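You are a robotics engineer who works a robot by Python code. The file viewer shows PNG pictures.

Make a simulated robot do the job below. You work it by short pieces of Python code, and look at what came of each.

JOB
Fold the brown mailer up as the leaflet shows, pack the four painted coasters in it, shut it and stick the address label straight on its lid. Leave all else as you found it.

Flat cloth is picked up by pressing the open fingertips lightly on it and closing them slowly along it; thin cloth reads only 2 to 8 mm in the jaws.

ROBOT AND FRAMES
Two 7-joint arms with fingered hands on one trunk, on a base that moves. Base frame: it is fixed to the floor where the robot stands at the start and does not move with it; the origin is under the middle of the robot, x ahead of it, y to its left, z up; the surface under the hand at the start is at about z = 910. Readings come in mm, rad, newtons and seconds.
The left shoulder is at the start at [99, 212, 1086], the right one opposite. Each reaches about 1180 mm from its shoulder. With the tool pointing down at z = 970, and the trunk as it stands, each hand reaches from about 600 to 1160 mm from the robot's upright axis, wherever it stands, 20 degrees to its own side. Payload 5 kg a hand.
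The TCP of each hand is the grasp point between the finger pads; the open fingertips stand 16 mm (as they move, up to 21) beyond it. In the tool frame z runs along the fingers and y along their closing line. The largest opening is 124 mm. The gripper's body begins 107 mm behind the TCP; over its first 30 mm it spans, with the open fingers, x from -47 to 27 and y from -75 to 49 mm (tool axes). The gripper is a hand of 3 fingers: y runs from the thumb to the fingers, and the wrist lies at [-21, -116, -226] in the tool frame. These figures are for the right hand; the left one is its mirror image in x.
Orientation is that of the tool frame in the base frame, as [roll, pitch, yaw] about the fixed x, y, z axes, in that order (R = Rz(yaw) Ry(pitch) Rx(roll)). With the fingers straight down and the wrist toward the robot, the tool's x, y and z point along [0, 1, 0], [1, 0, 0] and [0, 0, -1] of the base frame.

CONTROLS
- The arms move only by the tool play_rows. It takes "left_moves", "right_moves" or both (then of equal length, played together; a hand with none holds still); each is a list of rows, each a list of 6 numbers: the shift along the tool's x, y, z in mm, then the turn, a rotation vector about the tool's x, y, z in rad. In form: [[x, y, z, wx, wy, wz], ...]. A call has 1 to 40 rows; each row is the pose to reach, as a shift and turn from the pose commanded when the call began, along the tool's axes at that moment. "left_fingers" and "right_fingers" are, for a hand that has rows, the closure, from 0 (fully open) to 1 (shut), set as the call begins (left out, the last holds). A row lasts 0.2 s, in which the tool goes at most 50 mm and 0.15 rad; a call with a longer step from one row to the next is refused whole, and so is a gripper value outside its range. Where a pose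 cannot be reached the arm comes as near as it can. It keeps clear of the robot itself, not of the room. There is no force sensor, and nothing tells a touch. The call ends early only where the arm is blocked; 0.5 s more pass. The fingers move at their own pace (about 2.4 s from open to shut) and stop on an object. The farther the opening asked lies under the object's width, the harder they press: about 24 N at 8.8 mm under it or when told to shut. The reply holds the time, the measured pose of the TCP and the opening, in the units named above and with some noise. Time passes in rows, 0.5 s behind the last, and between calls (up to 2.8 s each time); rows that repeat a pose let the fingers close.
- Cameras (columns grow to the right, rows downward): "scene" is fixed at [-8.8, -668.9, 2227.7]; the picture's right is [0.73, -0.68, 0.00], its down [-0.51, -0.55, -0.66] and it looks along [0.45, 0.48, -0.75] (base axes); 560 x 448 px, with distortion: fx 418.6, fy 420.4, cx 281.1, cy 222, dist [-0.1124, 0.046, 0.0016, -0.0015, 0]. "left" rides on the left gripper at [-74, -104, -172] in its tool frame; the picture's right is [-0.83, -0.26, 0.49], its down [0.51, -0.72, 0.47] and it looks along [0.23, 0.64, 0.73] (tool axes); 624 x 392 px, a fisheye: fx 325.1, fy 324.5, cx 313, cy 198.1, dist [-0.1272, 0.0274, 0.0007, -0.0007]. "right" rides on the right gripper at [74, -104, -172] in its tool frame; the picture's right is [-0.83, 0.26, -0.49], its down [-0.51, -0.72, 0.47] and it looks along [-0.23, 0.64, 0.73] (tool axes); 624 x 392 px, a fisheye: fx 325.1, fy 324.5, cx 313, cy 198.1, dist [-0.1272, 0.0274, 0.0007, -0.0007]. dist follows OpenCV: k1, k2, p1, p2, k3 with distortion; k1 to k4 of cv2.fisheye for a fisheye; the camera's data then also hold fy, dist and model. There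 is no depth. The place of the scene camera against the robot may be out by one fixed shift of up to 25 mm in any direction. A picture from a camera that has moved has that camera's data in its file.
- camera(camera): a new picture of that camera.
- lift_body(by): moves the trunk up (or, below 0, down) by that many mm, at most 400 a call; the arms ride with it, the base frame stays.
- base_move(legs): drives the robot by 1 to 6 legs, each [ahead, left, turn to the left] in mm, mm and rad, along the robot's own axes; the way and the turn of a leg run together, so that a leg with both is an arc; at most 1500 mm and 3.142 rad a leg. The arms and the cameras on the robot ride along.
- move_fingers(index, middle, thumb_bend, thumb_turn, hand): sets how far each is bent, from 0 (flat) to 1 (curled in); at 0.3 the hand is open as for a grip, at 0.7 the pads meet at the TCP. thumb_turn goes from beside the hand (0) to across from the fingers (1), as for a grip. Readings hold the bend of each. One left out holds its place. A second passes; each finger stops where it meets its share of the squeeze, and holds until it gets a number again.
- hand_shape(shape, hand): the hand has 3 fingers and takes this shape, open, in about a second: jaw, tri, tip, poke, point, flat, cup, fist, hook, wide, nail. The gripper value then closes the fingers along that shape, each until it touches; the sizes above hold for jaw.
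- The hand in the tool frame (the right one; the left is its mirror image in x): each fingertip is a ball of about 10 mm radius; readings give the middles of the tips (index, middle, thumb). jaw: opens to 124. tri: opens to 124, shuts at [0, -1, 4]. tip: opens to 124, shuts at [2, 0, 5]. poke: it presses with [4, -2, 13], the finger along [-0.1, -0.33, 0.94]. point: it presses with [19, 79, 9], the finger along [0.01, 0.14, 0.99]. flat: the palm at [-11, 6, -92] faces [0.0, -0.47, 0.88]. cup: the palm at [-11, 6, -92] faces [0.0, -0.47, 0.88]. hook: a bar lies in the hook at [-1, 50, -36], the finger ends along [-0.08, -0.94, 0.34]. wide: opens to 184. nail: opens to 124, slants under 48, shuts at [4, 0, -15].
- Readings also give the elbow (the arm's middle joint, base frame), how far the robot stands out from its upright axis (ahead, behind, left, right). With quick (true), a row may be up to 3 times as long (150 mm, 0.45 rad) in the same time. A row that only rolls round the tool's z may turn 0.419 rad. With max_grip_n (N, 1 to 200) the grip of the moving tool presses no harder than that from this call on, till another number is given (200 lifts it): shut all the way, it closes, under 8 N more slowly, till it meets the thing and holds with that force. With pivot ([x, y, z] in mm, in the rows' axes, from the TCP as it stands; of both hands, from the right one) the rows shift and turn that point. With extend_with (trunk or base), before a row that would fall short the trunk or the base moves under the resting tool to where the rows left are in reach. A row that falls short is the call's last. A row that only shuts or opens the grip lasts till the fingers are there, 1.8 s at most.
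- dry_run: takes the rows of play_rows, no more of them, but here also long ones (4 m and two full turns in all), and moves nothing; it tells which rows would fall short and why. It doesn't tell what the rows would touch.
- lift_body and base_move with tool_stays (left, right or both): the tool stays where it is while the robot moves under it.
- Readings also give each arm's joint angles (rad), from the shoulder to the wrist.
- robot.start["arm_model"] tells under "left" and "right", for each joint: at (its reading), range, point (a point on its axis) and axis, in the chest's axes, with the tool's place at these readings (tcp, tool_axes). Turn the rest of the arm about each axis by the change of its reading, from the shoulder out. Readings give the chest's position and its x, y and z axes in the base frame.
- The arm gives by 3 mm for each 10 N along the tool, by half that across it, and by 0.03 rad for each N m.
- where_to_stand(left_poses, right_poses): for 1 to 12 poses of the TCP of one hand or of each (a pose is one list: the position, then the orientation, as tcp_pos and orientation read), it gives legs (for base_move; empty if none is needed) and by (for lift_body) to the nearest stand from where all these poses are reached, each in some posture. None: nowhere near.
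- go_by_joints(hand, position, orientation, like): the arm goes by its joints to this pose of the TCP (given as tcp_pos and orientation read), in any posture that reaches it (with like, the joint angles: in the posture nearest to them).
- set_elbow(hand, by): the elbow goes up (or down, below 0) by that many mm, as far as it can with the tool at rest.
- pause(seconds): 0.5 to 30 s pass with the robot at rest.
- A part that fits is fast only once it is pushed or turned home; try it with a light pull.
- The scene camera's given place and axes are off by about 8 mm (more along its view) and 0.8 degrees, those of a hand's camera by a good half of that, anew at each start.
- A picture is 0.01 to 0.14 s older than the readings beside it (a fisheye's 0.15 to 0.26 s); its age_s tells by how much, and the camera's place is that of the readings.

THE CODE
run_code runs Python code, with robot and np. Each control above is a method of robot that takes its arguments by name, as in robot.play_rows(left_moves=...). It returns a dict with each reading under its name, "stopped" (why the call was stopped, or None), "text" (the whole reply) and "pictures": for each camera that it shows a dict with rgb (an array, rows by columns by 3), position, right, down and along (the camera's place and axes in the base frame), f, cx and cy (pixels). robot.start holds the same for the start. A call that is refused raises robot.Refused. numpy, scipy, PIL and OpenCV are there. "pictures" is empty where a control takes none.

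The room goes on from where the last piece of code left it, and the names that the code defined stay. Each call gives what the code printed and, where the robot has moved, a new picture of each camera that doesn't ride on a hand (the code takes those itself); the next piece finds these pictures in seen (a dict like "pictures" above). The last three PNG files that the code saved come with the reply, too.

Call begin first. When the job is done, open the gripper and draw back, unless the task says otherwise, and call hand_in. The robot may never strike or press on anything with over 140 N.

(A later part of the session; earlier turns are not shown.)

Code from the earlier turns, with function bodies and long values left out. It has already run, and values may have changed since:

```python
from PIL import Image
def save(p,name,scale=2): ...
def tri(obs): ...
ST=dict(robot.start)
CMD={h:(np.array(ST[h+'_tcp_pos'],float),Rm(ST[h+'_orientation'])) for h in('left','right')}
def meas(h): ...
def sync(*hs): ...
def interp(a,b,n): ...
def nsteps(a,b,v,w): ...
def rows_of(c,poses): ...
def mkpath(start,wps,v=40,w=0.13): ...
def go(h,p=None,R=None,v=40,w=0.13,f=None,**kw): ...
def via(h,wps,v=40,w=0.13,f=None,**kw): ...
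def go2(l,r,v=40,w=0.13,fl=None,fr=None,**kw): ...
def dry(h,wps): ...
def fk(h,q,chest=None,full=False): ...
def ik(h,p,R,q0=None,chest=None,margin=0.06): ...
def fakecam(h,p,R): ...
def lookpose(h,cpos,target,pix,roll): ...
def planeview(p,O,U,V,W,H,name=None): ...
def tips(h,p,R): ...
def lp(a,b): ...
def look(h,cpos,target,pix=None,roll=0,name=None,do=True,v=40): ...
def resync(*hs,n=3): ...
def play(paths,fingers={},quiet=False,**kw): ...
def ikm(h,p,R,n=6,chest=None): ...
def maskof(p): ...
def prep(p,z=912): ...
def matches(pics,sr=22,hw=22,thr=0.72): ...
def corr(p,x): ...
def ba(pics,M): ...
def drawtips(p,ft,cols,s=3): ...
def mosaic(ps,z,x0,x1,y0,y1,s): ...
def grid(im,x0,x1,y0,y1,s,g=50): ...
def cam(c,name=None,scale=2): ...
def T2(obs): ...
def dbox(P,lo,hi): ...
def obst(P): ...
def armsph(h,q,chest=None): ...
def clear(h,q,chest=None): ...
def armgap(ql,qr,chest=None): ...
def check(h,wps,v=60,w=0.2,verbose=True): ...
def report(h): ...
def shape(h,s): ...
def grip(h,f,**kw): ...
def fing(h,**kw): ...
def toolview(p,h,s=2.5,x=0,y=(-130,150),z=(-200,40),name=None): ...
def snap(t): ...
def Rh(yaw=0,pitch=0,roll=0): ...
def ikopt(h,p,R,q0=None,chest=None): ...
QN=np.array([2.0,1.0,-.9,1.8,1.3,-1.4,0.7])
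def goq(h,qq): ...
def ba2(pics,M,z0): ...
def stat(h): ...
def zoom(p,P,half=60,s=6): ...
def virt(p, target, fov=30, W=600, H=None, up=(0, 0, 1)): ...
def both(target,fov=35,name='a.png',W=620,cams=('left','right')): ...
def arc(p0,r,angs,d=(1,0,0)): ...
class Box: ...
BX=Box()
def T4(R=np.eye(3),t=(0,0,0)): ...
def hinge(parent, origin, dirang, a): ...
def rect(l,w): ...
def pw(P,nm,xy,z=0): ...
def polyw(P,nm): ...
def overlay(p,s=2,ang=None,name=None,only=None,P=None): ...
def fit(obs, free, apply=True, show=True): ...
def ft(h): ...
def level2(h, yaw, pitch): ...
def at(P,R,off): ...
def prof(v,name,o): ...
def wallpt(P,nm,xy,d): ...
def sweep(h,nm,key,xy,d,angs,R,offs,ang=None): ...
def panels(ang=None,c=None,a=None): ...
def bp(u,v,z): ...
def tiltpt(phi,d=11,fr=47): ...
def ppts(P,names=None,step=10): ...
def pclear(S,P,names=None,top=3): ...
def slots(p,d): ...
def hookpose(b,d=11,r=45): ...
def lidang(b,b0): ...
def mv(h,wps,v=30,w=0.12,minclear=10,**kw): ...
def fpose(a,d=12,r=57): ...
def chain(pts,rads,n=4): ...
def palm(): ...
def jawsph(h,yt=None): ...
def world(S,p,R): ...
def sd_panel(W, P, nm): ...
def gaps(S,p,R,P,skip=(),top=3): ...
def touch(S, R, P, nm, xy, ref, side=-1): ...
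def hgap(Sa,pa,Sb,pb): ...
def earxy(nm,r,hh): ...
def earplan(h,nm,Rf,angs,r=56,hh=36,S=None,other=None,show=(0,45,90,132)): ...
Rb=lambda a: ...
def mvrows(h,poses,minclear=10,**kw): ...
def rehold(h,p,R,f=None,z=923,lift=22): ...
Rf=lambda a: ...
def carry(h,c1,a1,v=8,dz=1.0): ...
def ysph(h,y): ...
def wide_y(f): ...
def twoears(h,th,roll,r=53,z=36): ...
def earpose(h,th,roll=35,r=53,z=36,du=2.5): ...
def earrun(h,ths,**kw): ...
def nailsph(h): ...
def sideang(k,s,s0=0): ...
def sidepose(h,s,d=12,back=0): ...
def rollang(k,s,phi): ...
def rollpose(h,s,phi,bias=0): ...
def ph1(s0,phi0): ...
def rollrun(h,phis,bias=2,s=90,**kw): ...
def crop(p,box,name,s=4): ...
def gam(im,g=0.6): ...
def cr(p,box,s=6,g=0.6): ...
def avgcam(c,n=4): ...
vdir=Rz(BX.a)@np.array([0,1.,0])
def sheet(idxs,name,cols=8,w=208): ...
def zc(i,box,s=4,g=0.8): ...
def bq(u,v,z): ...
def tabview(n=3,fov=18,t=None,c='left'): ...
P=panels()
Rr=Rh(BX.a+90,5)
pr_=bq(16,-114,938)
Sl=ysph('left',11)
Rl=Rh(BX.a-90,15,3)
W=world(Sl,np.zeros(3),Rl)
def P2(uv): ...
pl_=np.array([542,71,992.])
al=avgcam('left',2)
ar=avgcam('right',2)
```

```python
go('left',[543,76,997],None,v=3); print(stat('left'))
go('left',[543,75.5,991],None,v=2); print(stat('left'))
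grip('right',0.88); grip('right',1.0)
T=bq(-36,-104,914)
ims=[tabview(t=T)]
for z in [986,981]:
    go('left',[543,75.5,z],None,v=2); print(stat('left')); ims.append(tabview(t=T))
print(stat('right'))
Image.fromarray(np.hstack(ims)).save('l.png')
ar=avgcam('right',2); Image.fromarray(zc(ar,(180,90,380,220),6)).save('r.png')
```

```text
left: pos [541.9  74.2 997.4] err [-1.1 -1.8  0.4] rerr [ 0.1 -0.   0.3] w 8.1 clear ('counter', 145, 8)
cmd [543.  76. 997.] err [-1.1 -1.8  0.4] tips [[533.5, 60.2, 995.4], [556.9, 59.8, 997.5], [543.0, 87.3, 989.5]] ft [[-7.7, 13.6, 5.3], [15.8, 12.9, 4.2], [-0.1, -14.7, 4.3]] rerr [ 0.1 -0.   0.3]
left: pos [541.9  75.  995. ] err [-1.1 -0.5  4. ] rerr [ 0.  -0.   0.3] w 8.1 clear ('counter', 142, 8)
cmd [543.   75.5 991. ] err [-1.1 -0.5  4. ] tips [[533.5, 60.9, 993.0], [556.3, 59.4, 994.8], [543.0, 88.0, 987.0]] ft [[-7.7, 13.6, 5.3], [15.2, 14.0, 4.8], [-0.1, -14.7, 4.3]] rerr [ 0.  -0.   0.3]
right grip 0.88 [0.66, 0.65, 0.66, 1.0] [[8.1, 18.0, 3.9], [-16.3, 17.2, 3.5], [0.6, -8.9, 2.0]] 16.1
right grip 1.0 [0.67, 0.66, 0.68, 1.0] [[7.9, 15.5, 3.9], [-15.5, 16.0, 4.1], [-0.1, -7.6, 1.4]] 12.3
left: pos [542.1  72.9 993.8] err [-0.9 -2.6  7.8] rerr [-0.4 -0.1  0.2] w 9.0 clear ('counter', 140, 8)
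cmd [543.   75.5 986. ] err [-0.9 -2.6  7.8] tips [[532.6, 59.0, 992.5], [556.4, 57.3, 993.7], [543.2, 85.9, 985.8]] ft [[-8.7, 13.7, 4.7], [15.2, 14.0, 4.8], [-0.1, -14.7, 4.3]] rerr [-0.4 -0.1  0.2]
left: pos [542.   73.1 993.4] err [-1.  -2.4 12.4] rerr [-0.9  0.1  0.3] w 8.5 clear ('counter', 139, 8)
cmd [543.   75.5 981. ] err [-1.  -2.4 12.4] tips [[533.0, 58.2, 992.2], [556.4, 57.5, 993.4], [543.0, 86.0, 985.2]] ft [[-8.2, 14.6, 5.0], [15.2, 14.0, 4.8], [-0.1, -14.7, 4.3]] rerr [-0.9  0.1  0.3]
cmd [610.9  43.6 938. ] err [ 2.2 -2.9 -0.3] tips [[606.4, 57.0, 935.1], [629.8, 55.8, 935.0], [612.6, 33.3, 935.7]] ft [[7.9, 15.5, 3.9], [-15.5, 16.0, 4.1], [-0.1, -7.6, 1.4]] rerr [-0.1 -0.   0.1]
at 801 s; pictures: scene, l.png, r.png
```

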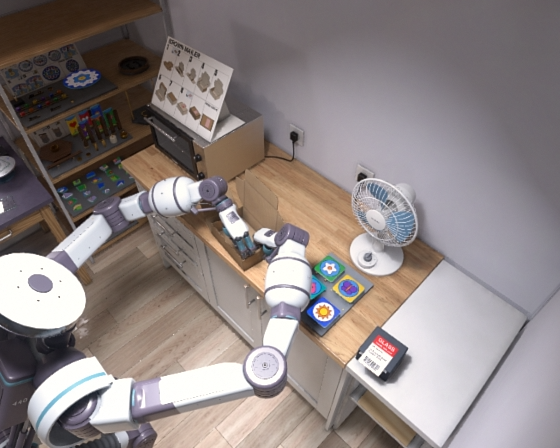

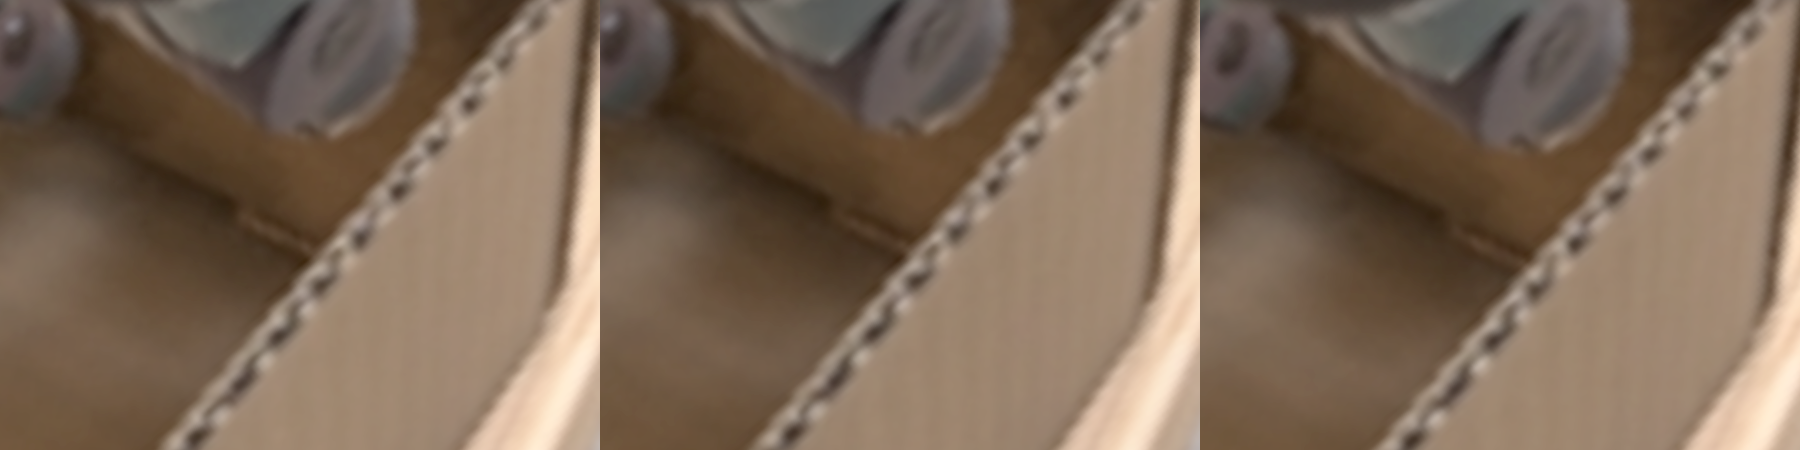

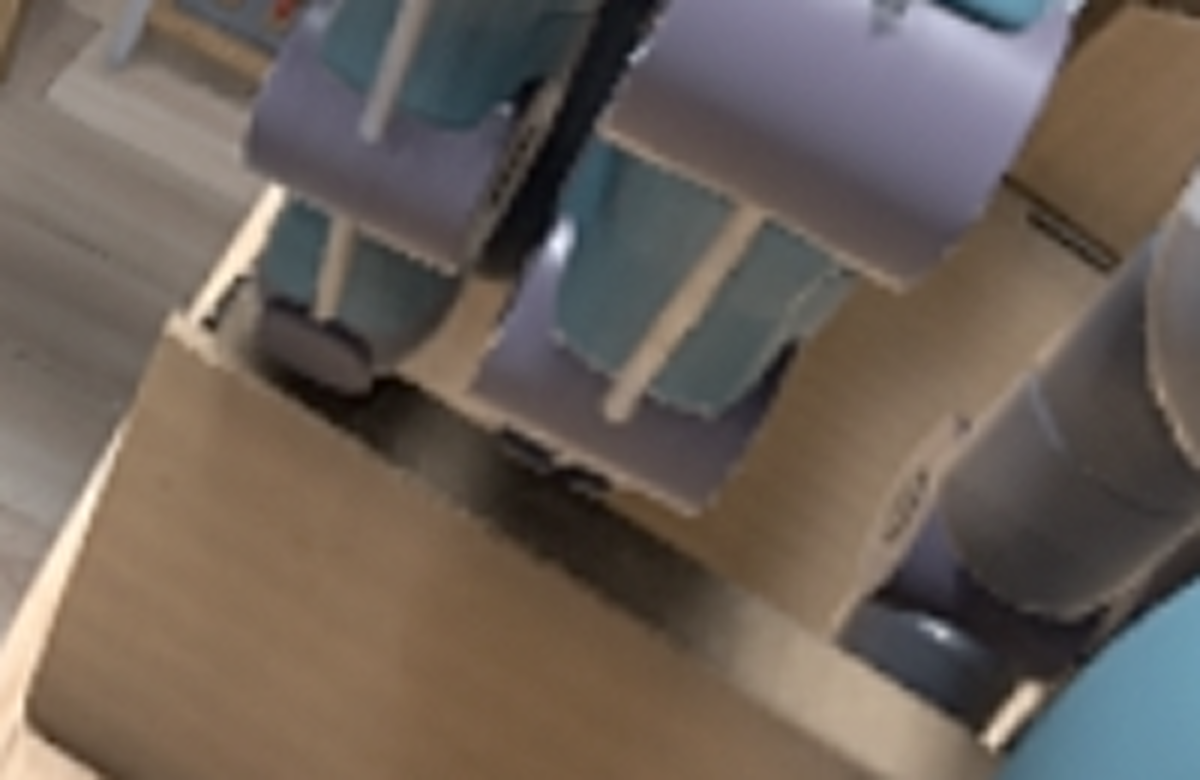

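```python
pR=CMD['right'][0].copy()
# open to 0.8 (tips at +-22) and shift outward so that the fingers keep the flap home
play({'right':interp(CMD['right'],(pR-vdir*9.5,CMD['right'][1]),4)},{'right':0.8})
print(stat('right')); print(stat('left'))
ims=[tabview(t=T)]
go('right',pR-vdir*12,None,v=2); print(stat('right')); print(stat('left'))
ims.append(tabview(t=T))
go('left',[543,75.5,976],None,v=2); print(stat('left')); ims.append(tabview(t=T))
Image.fromarray(np.hstack(ims)).save('l.png')
ar=avgcam('right',2); Image.fromarray(zc(ar,(180,90,380,320),4)).save('r.png')
```

```text
right: pos [611.4  34.1 938.3] err [1.2 0.  0.3] rerr [-0.1  0.1  0.1] w 26.4 clear ('counter', 110, 15)
cmd [610.2  34.1 938. ] err [1.2 0.  0.3] tips [[605.4, 58.0, 935.4], [627.5, 55.6, 935.8], [609.8, 10.7, 933.6]] ft [[7.8, 23.0, 4.9], [-14.5, 22.3, 4.4], [-0.2, -23.8, 2.7]] rerr [-0.1  0.1  0.1]
cmd [543.   75.5 981. ] err [-1.7 -1.9 12. ] tips [[532.2, 59.3, 991.1], [555.7, 58.0, 993.0], [542.3, 86.5, 984.8]] ft [[-8.4, 13.8, 5.5], [15.2, 14.0, 4.8], [-0.1, -14.7, 4.3]] rerr [-1.1  0.1  0.3]
right: pos [611.7  30.8 938.3] err [ 1.7 -0.8  0.3] rerr [-0.1  0.1  0.1] w 26.7 clear ('counter', 109, 15)
cmd [610.   31.6 938. ] err [ 1.7 -0.8  0.3] tips [[604.4, 54.0, 934.9], [627.8, 52.3, 935.8], [610.1, 7.4, 933.6]] ft [[9.0, 22.2, 5.3], [-14.5, 22.3, 4.4], [-0.2, -23.8, 2.7]] rerr [-0.1  0.1  0.1]
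cmd [543.   75.5 981. ] err [-1.7 -1.7 12.4] tips [[532.2, 59.5, 991.5], [555.7, 58.2, 993.4], [542.3, 86.7, 985.2]] ft [[-8.4, 13.8, 5.5], [15.2, 14.0, 4.8], [-0.1, -14.7, 4.3]] rerr [-1.1  0.1  0.3]
left: pos [540.1  74.1 992.9] err [-2.9 -1.4 16.9] rerr [-1.3  0.2  0.4] w 8.5 clear ('counter', 137, 8)
cmd [543.   75.5 976. ] err [-2.9 -1.4 16.9] tips [[531.2, 59.2, 992.3], [554.5, 58.5, 993.0], [541.1, 87.0, 984.6]] ft [[-8.1, 14.7, 4.5], [15.2, 14.0, 4.8], [-0.1, -14.7, 4.3]] rerr [-1.3  0.2  0.4]
at 805 s; pictures: scene, l.png, r.png
```

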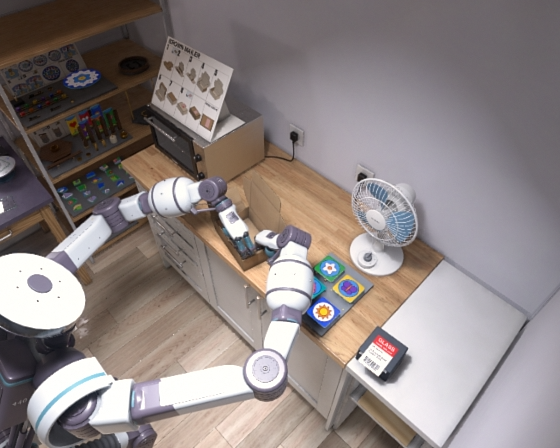

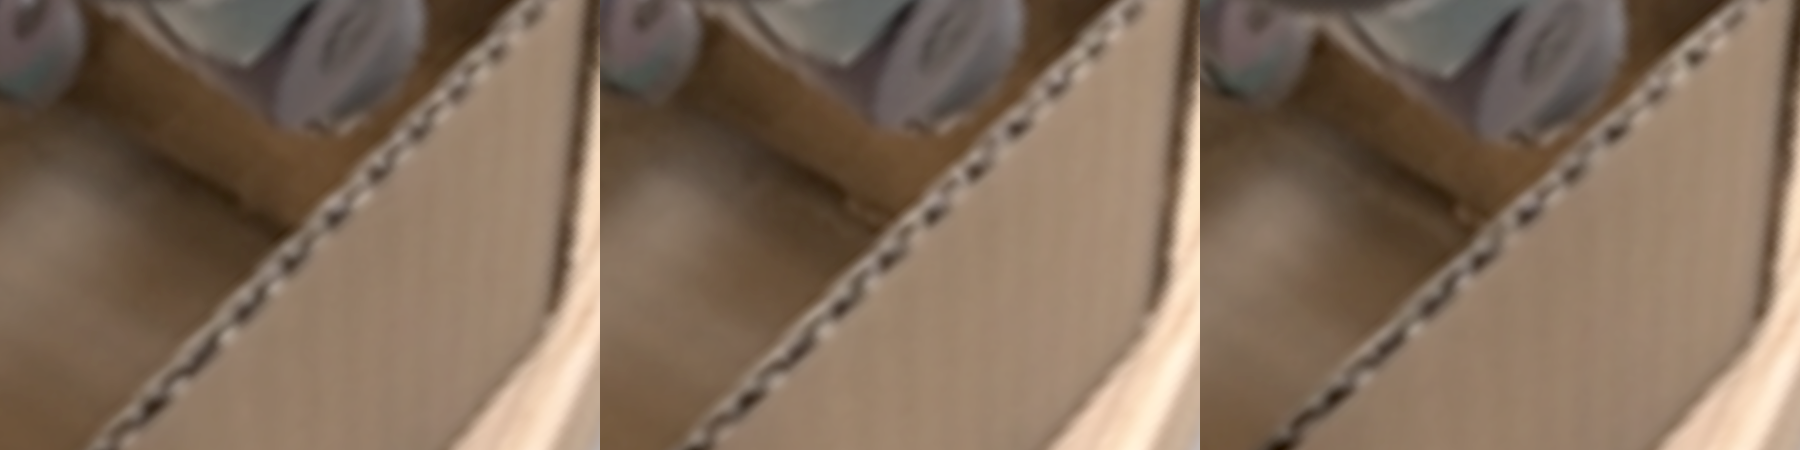

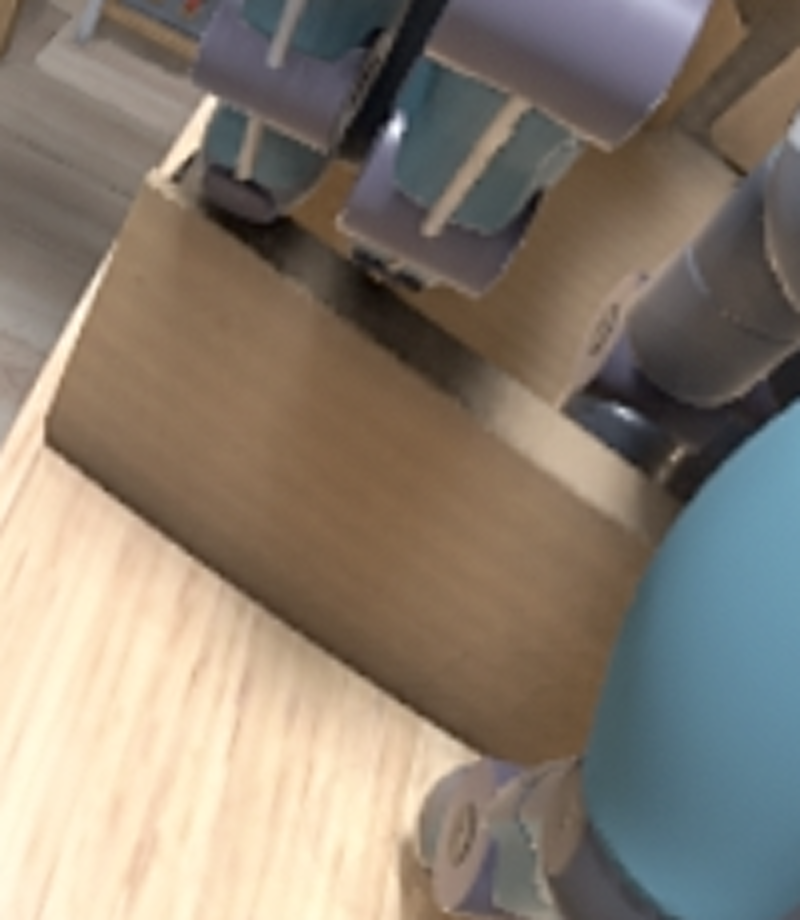

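```python
ims=[]
go('right',pR-vdir*4,None,v=2); print(stat('right')); print(stat('left'))
ims.append(tabview(t=T))
go('right',pR+vdir*1,None,v=2); print(stat('right')); print(stat('left'))
ims.append(tabview(t=T))
Image.fromarray(np.hstack(ims)).save('l.png')
al=avgcam('left',2); Image.fromarray(zc(al,(200,220,450,392),5,0.6)).save('l2.png')
```

```text
right: pos [611.1  36.8 939. ] err [ 0.5 -2.8  1. ] rerr [-0.1 -0.   0.1] w 25.6 clear ('counter', 109, 15)
cmd [610.6  39.6 938. ] err [ 0.5 -2.8  1. ] tips [[604.6, 59.5, 936.0], [627.2, 58.3, 936.5], [609.6, 13.4, 934.3]] ft [[8.2, 21.8, 4.9], [-14.5, 22.3, 4.4], [-0.2, -23.8, 2.7]] rerr [-0.1 -0.   0.1]
cmd [543.   75.5 976. ] err [-3.1 -2.4 16.4] tips [[531.3, 58.4, 992.7], [554.3, 57.5, 992.5], [540.9, 86.0, 984.1]] ft [[-7.8, 14.7, 3.6], [15.2, 14.0, 4.8], [-0.1, -14.7, 4.3]] rerr [-1.3  0.2  0.4]
right: pos [611.9  43.2 938.5] err [ 0.9 -1.4  0.5] rerr [-0.1 -0.   0.1] w 25.6 clear ('counter', 109, 15)
cmd [611.   44.6 938. ] err [ 0.9 -1.4  0.5] tips [[605.4, 65.9, 935.5], [628.0, 64.7, 936.0], [610.4, 19.8, 933.8]] ft [[8.2, 21.8, 4.9], [-14.5, 22.3, 4.4], [-0.2, -23.8, 2.7]] rerr [-0.1 -0.   0.1]
cmd [543.   75.5 976. ] err [-1.1 -3.  18.1] tips [[532.1, 58.1, 993.2], [556.2, 56.9, 994.3], [543.0, 85.3, 985.8]] ft [[-9.0, 14.2, 4.7], [15.2, 14.0, 4.8], [-0.1, -14.7, 4.3]] rerr [-1.5  0.1  0.2]
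at 809 s; pictures: scene, l.png, l2.png
```

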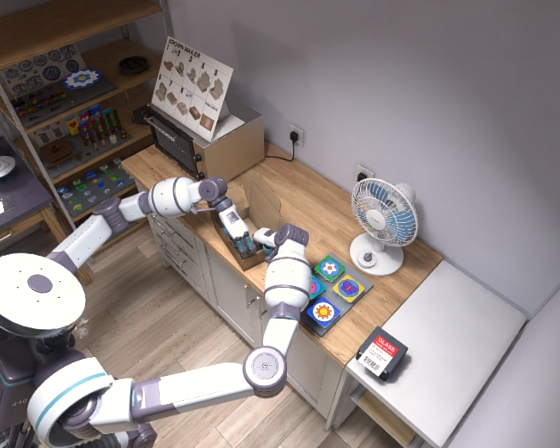

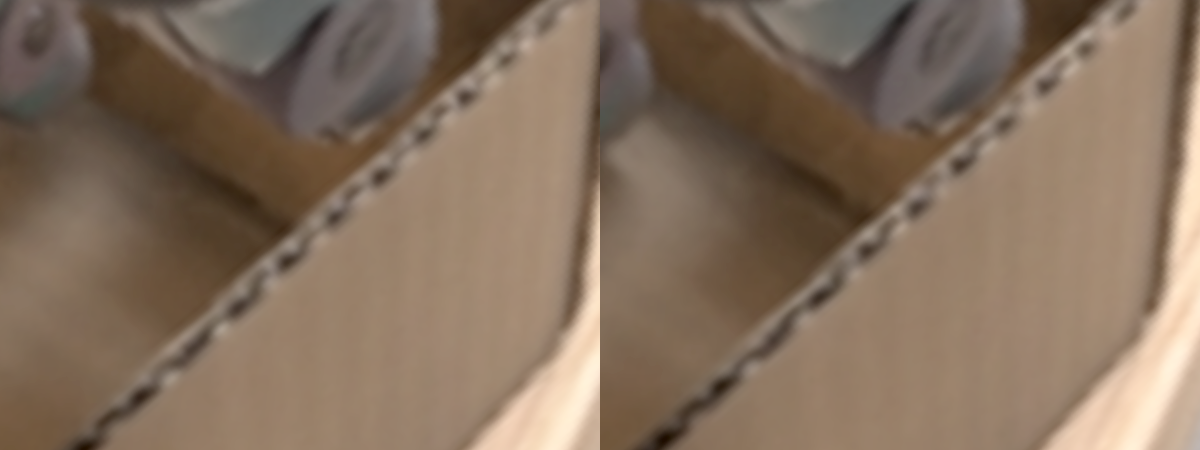

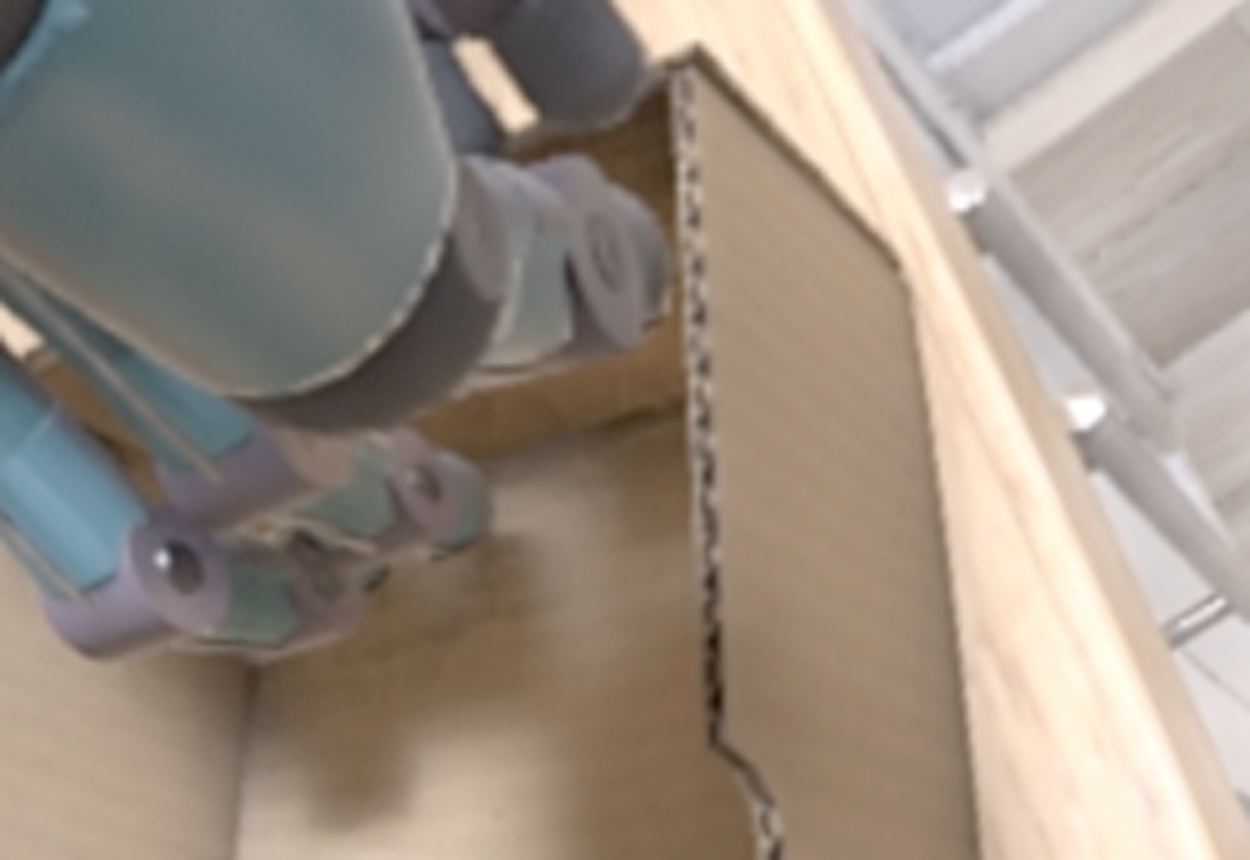

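```python
ims=[]
go('left',[543,74,988],None,v=2); print(stat('left')); ims.append(tabview(t=T))
go('left',[543,74,1000],None,v=2); print(stat('left')); robot.pause(seconds=1); ims.append(tabview(t=T))
Image.fromarray(np.hstack(ims)).save('l.png')
al=avgcam('left',2); Image.fromarray(zc(al,(200,220,450,392),5,0.6)).save('l2.png')
```

```text
left: pos [540.6  72.6 994.3] err [-2.4 -1.4  6.3] rerr [-0.3 -0.1  0.2] w 8.0 clear ('counter', 141, 8)
cmd [543.  74. 988.] err [-2.4 -1.4  6.3] tips [[531.6, 61.4, 992.9], [556.2, 56.5, 995.3], [541.7, 85.6, 986.3]] ft [[-8.4, 11.0, 4.0], [16.5, 14.7, 3.9], [-0.1, -14.7, 4.3]] rerr [-0.3 -0.1  0.2]
left: pos [ 541.5   72.5 1001.5] err [-1.5 -1.5  1.5] rerr [ 0.1 -0.1  0.3] w 7.8 clear ('counter', 148, 8)
cmd [ 543.   74. 1000.] err [-1.5 -1.5  1.5] tips [[532.9, 59.4, 999.7], [555.7, 57.2, 1001.9], [542.6, 85.6, 993.6]] ft [[-7.9, 12.8, 4.8], [15.1, 13.9, 4.1], [-0.1, -14.7, 4.3]] rerr [ 0.1 -0.1  0.3]
at 813 s; pictures: scene, l.png, l2.png
```

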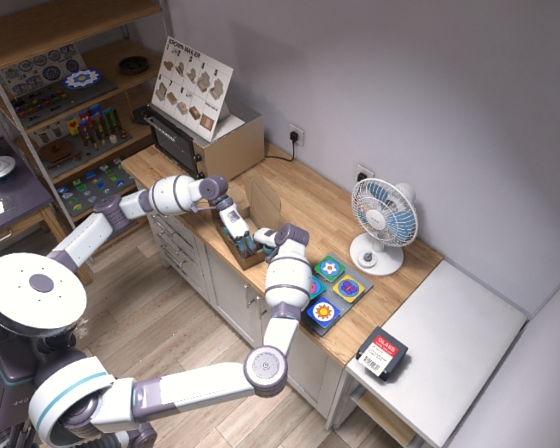

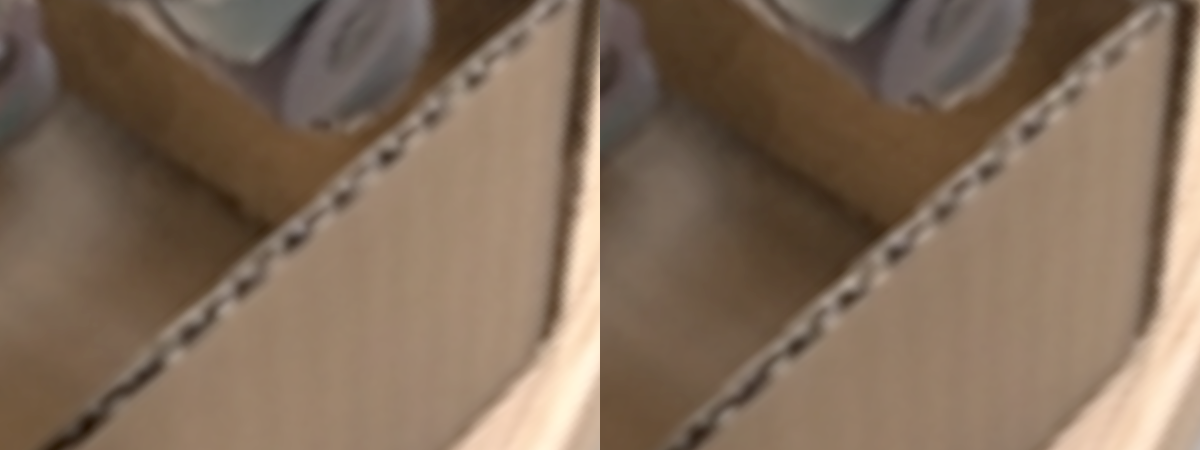

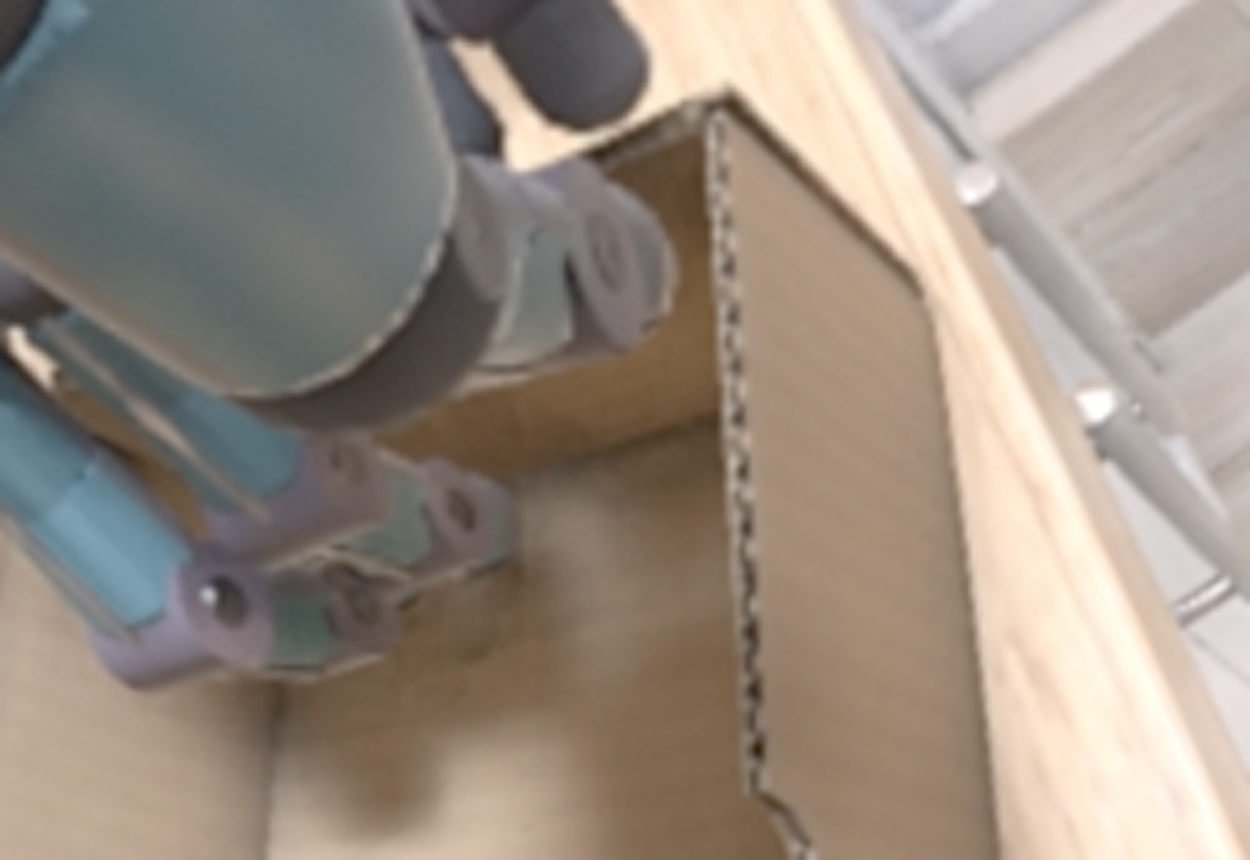

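```python
go('left',[543,110,1030],None,v=10)
grip('right',0.62)
robot.pause(seconds=1)
al=avgcam('left',3); ar=avgcam('right',2)
Image.fromarray(zc(al,(200,150,500,392),4,0.6)).save('l.png'); save(ar,'r.png')
```

```text
left: pos [ 542.8  109.2 1029.9] err [-0.2 -0.8 -0.1] rerr [ 0.1 -0.   0.1] w 7.8 clear ('oven', 137, 9)
right grip 0.62 [0.54, 0.55, 0.56, 1.0] [[7.3, 33.6, 5.6], [-15.4, 32.9, 4.9], [-0.4, -34.1, 2.4]] 45.7
at 817 s; pictures: scene, l.png, r.png
```

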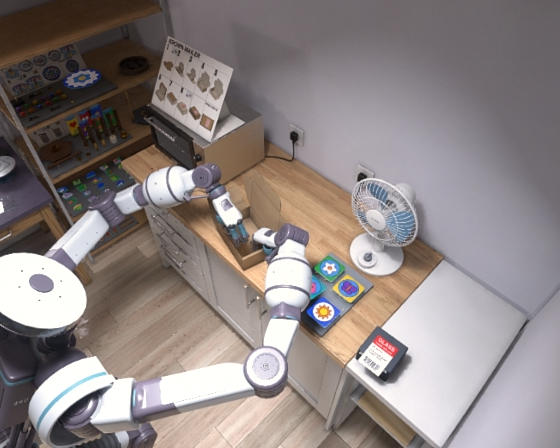

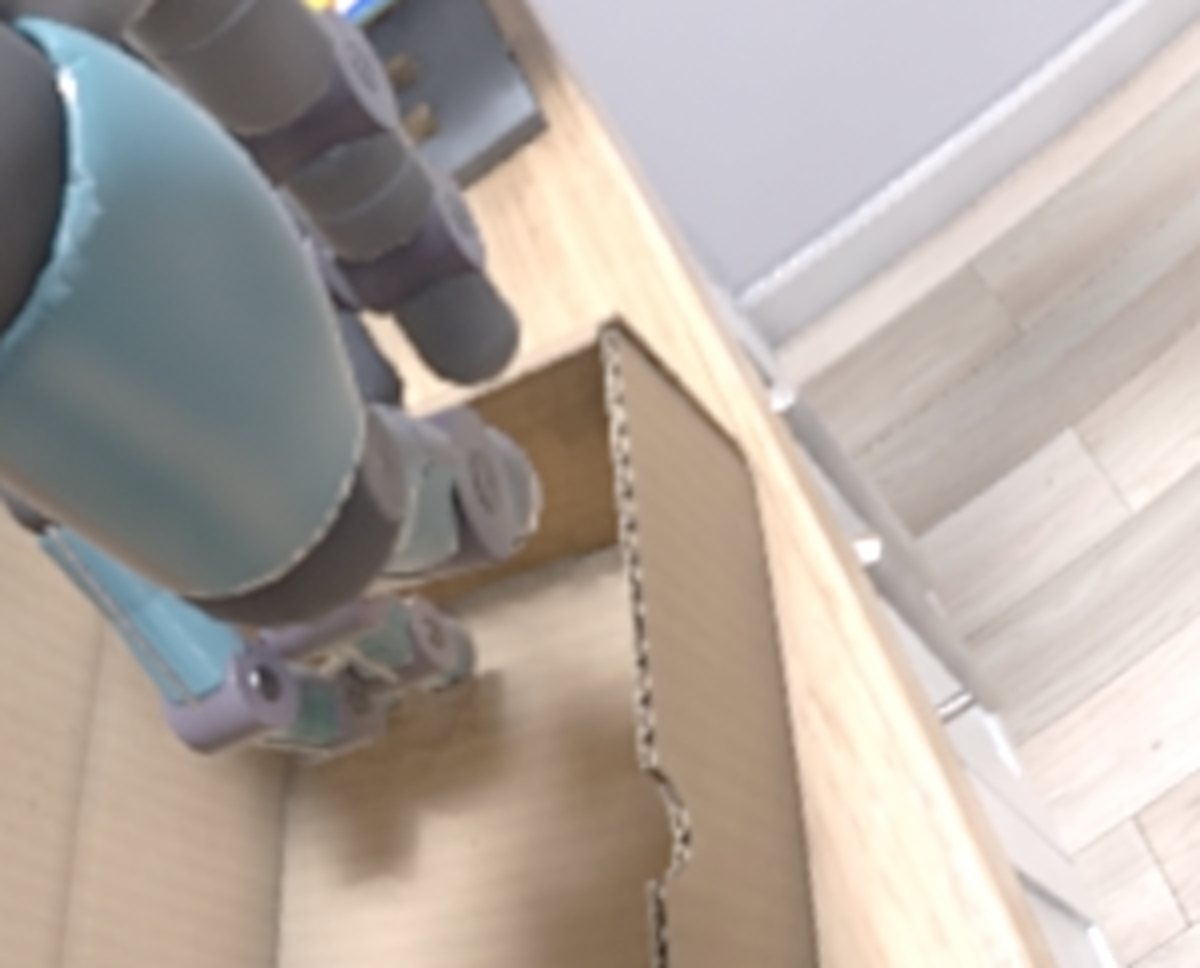

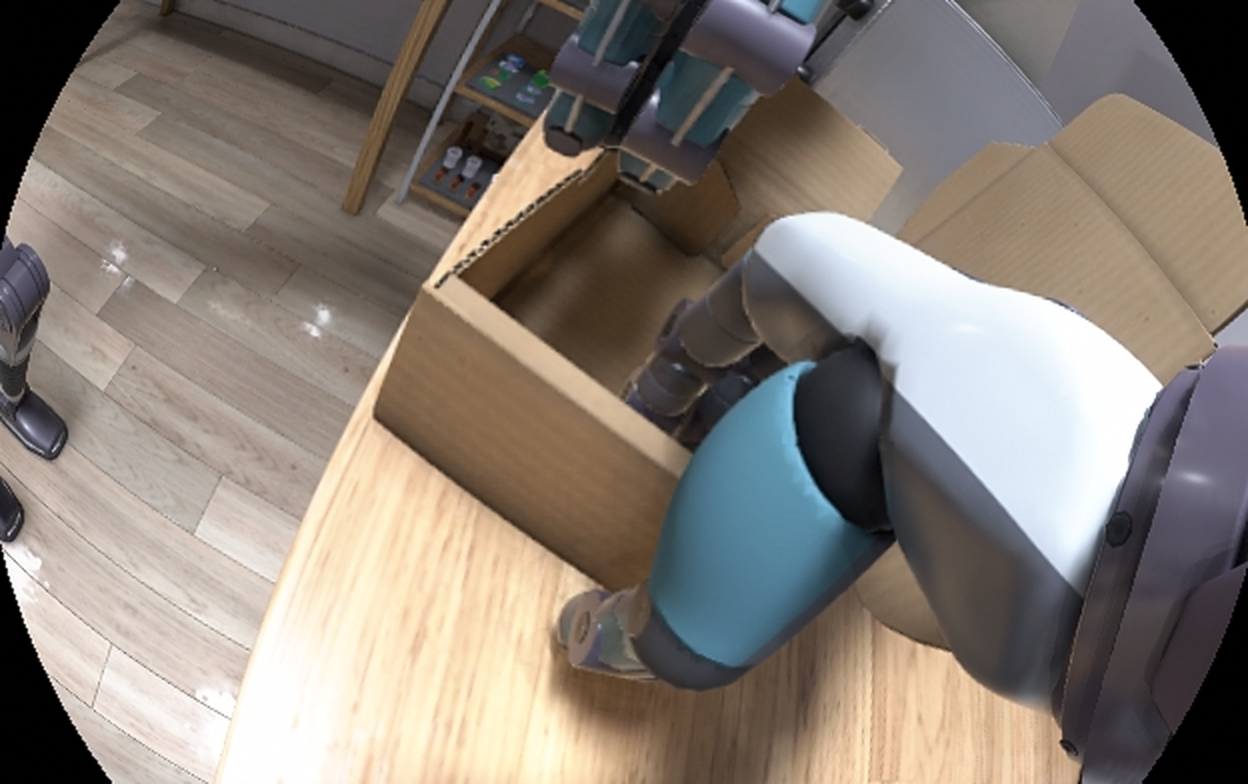

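```python
c=CMD['right'][0]
mv('right',[(np.r_[c[0]-8,c[1],1010],None if False else Rh(BX.a+88,5))],v=12)
mv('right',[(np.array([570,-20,1040]),Rh(60,5))],v=25)
mv('left',[(np.array([560,230,1060]),Rh(-55,5))],v=25)
al=avgcam('left',2); ar=avgcam('right',2)
overlay(al,name='l.png',only=['base','front']); overlay(ar,name='r.png',only=['base','front'])
```

```text
right: pos [ 602.8   44.2 1009.5] err [-0.2 -0.4 -0.5] rerr [-0.2  0.1 -0. ] w 45.7 clear ('fan', 177, 11)
right: pos [ 571.9  -22.3 1040.9] err [ 1.9 -2.3  0.9] rerr [-0.1 -0.1 -0.1] w 45.7 clear ('coasters', 184, 15)
left: pos [ 558.2  228.8 1059.9] err [-1.8 -1.2 -0.1] rerr [-0.   0.1  0.1] w 7.9 clear ('oven', 170, 9)
at 822 s; pictures: scene, l.png, r.png
```

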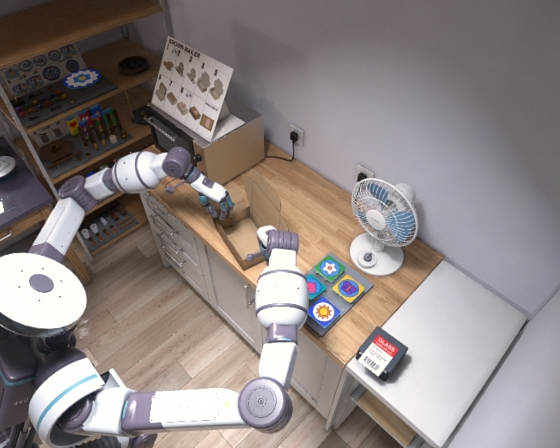

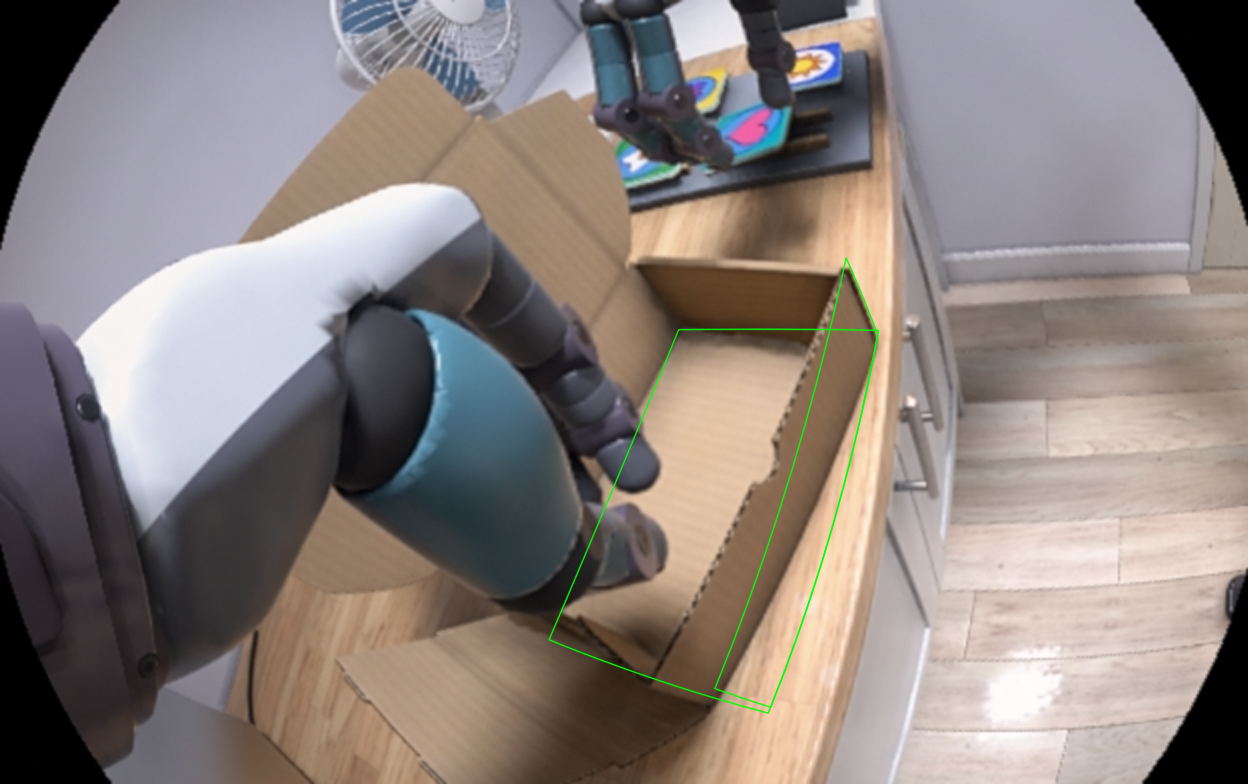

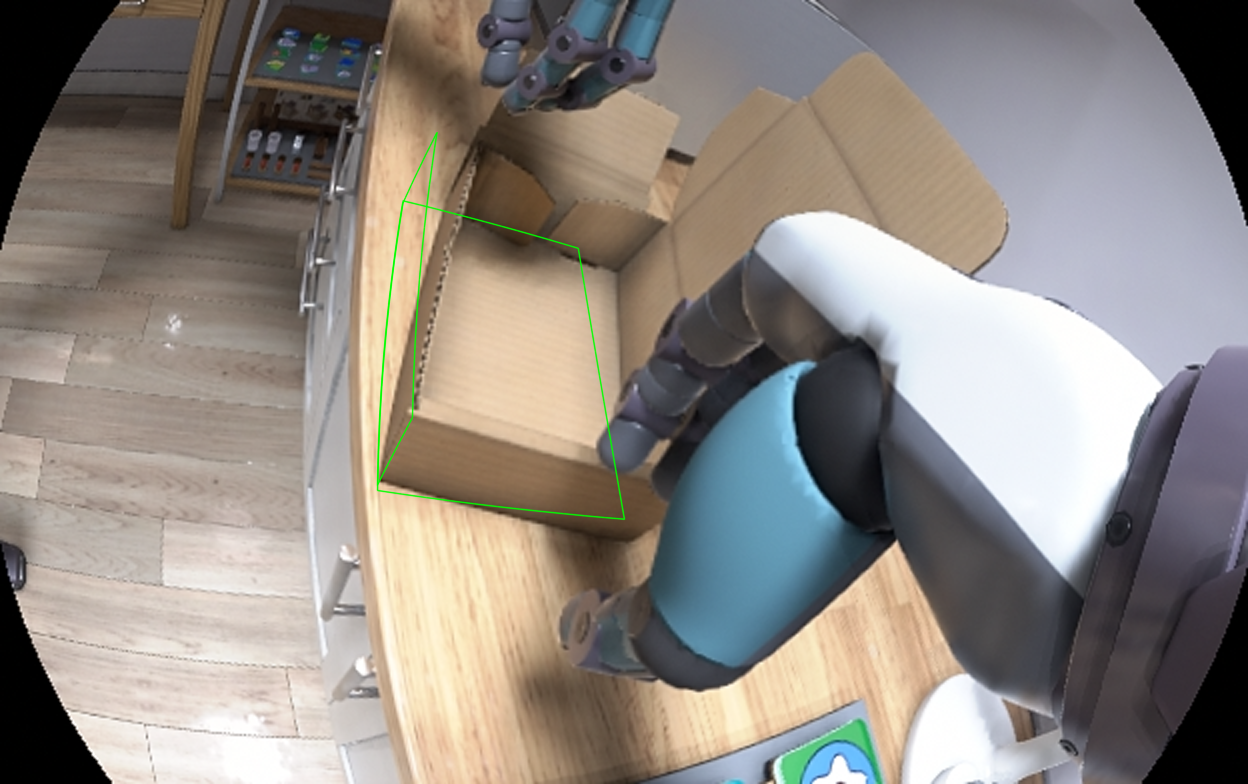

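```python
obs=[(ar,'base',(-75,-117),(379,484)),(ar,'base',(75,-117),(632,541)),(ar,'base',(72.5,111),(617,270)),(ar,'front',(67.5,-112),(476,146)),(ar,'back',(67.5,112),(668,222)),
     (ar,'lid',(144.5,104),(806,100)),(ar,'iL',(65.5,-68.5),(680,118)),(ar,'sR',(68.5,-73.5),(410,412)),
     (al,'base',(-75,-117),(877,333)),(al,'front',(67.5,-112),(651,682)),(al,'base',(-75,113),(714,706)),(al,'lid',(144.5,-104),(476,117)),(al,'iL',(65.5,-68.5),(337,661))]
print([pw(panels(),o[1],o[2]).round() for o in obs])
```

```text
[array([520.,  49., 911.]), array([670.,  38., 911.]), array([684., 265., 911.]), array([540., 277., 978.]), array([692., 266., 978.]), array([ 701.,  257., 1122.]), array([ 686.,  338., 1033.]), array([522.,  50., 980.]), array([520.,  49., 911.]), array([540., 277., 978.]), array([537., 278., 911.]), array([ 685.,   49., 1122.]), array([ 686.,  338., 1033.])]
at 822 s; pictures: none, as the robot has not moved
```

```python
fit(obs,['x','y','a','front','back','lid','sL'])
overlay(al,name='l.png'); overlay(ar,name='r.png')
c0,a0=BX.c.copy(),BX.a
print(QN)
qL=np.array(ST['left_joint angles']); qR=np.array(ST['right_joint angles'])
for c,a in [((610,70),0),((612,70),6),((612,90),8),((612,50),0)]:
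    BX.c=np.array(c,float); BX.a=a; out=[]
    q=qL.copy(); ph=bq(8,-42,925); Rhh=Rh(a+70,1); qr,er=ikopt('right',ph,Rhh,qR)
    for s,phi in [ph1(58,64)[0],ph1(58,64)[7],(90,112),(90,140),(90,170),(90,220),(90,270)]:
        p,R,f,S,P=rollpose('left',s,phi,2); q,e=ikopt('left',p,R,q); out.append((round(e),clear('left',q)[:2],armgap(q,qr)))
    print(c,a,'hold',round(er),clear('right',qr)[:2],out)
BX.c,BX.a=c0,a0
```

```text
{'x': 619.4, 'y': 154.2, 'a': -11.9, 'front': 89.6, 'back': 82.5, 'lid': 1.1, 'sL': 51.4} res [-0.5 -1.1 -1.1  0.3 -2.5  1.9 -0.2 -3.1  0.5 -0.7  0.   0.1 -2.6 -0.7  1.8 -0.7 -0.4  1.5  0.2 -2.  -0.1 -2.5 -1.  -3.  -2.2 -0.2]
[ 2.   1.  -0.9  1.8  1.3 -1.4  0.7]
(610, 70) 0 hold 0 ('coasters', 95) [(0, ('oven', -38), 301), (0, ('oven', -29), 258), (0, ('oven', 3), 224), (0, ('oven', 22), 200), (0, ('oven', 36), 179), (0, ('oven', 100), 113), (0, ('oven', 97), 121)]
(612, 70) 6 hold 0 ('coasters', 90) [(0, ('oven', 7), 301), (0, ('oven', 5), 258), (0, ('oven', 22), 224), (0, ('oven', 38), 200), (0, ('counter', 51), 179), (0, ('oven', 109), 113), (0, ('oven', 106), 121)]
(612, 90) 8 hold 0 ('coasters', 88) [(0, ('oven', 22), 301), (0, ('oven', 16), 258), (0, ('oven', 20), 224), (0, ('oven', 31), 200), (0, ('oven', 43), 179), (0, ('oven', 103), 113), (0, ('oven', 101), 121)]
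(612, 50) 0 hold 0 ('coasters', 95) [(0, ('oven', -40), 301), (0, ('oven', -13), 258), (0, ('oven', 18), 224), (0, ('oven', 36), 200), (0, ('counter', 46), 179), (0, ('oven', 112), 113), (0, ('oven', 109), 121)]
at 822 s; pictures: l.png, r.png
```

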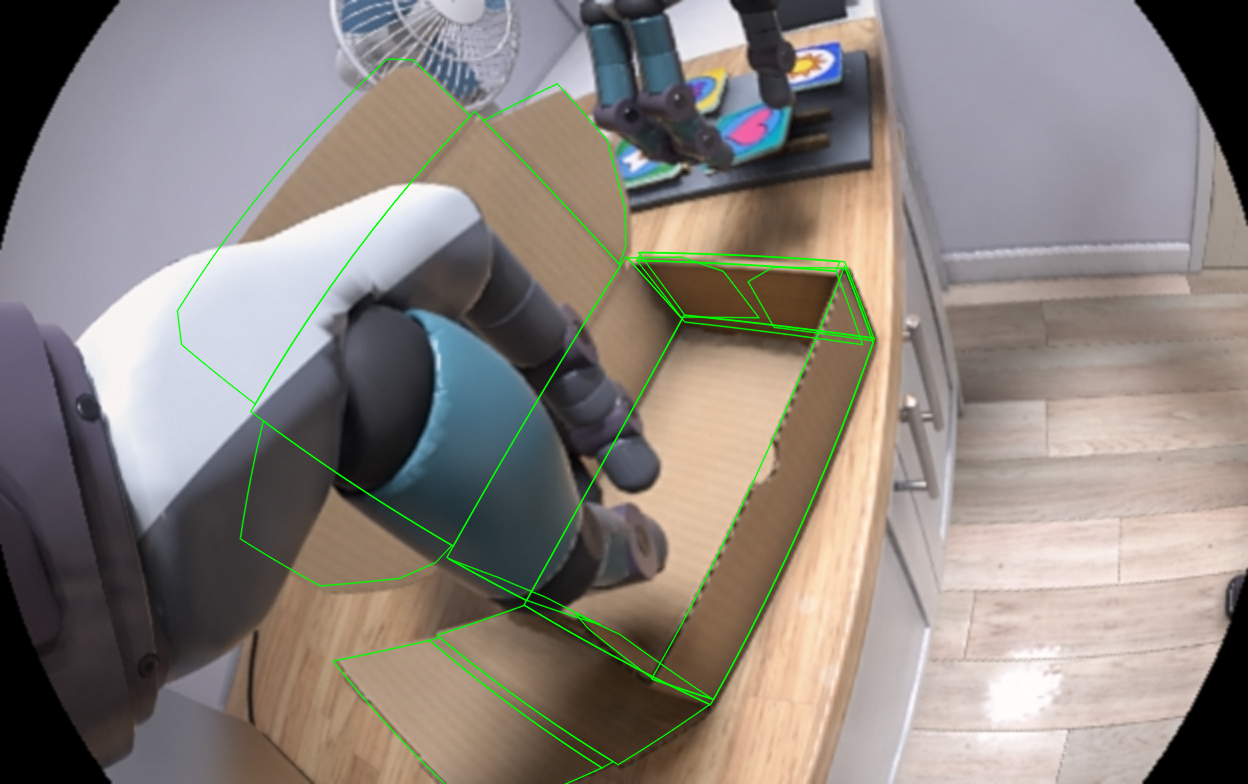

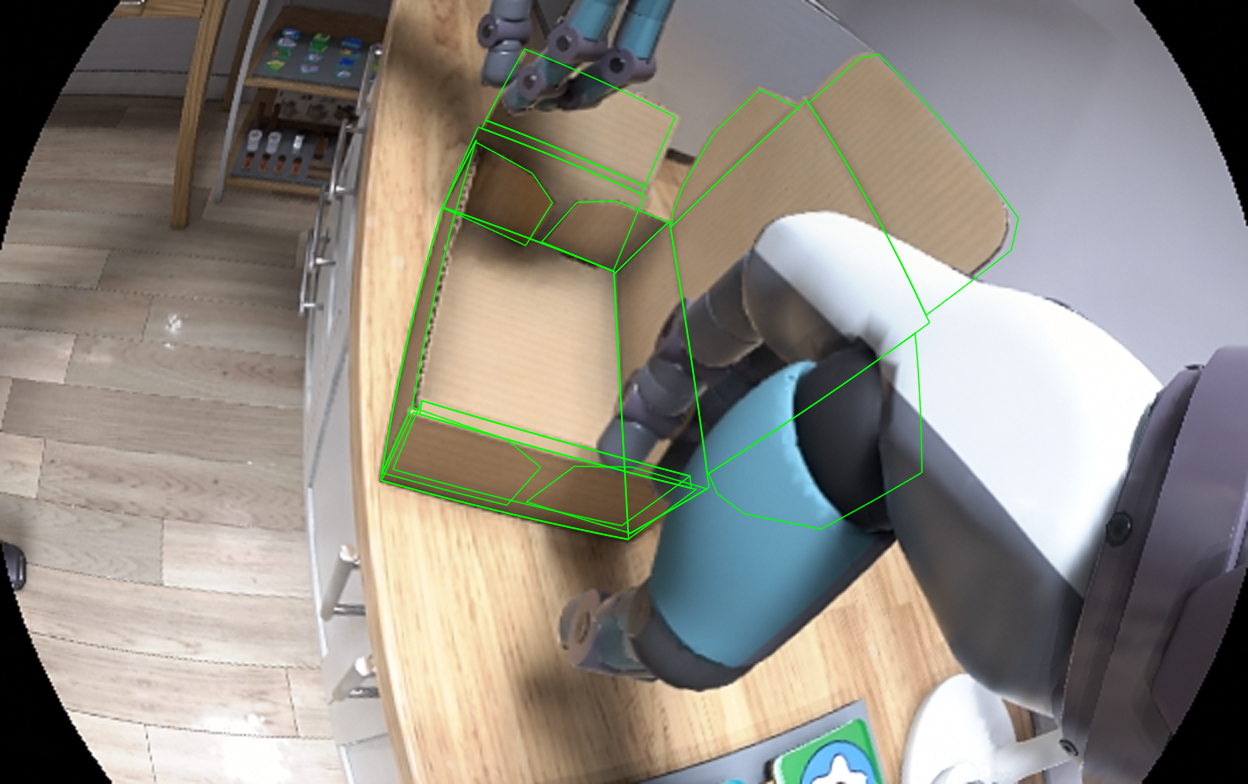

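```python
P=panels(); Rg=Rh(BX.a+3,0); pg=bq(-74,-25,952); S=ysph('right',28)
print(gaps(S,pg,Rg,P,top=4))
mv('left',[(np.array([500,330,1090]),Rh(-45,5))],v=30)
mv('right',[(pg+[0,0,70],Rg)],v=25,f=0.7)
mv('right',[(pg,Rg)],v=12)
ar=avgcam('right',2); overlay(ar,name='r.png',only=['base','front'])
print(stat('right'))
```

```text
[(16, 'front', 12), (24, 'base', 12), (57, 'iR', 21), (57, 'rR', 19)]
left: pos [ 498.4  328.3 1091.5] err [-1.6 -1.7  1.5] rerr [-0.3  0.1 -0.1] w 7.9 clear ('oven', 179, 15)
right: pos [ 543.2  144.5 1021.4] err [ 1.4 -0.5 -0.6] rerr [0.1 0.1 0.1] w 38.4 clear ('counter', 197, 15)
right: pos [543.6 146.  952.1] err [1.8 1.  0.1] rerr [ 0.1 -0.   0.2] w 38.4 clear ('counter', 126, 15)
cmd [541.8 145.  952. ] err [1.8 1.  0.1] tips [[572.6, 149.3, 947.3], [568.5, 126.7, 946.5], [515.0, 150.1, 948.7]] ft [[7.6, 28.2, 4.8], [-15.3, 27.5, 5.6], [-0.2, -28.9, 3.4]] rerr [ 0.1 -0.   0.2]
at 828 s; pictures: scene, r.png
```

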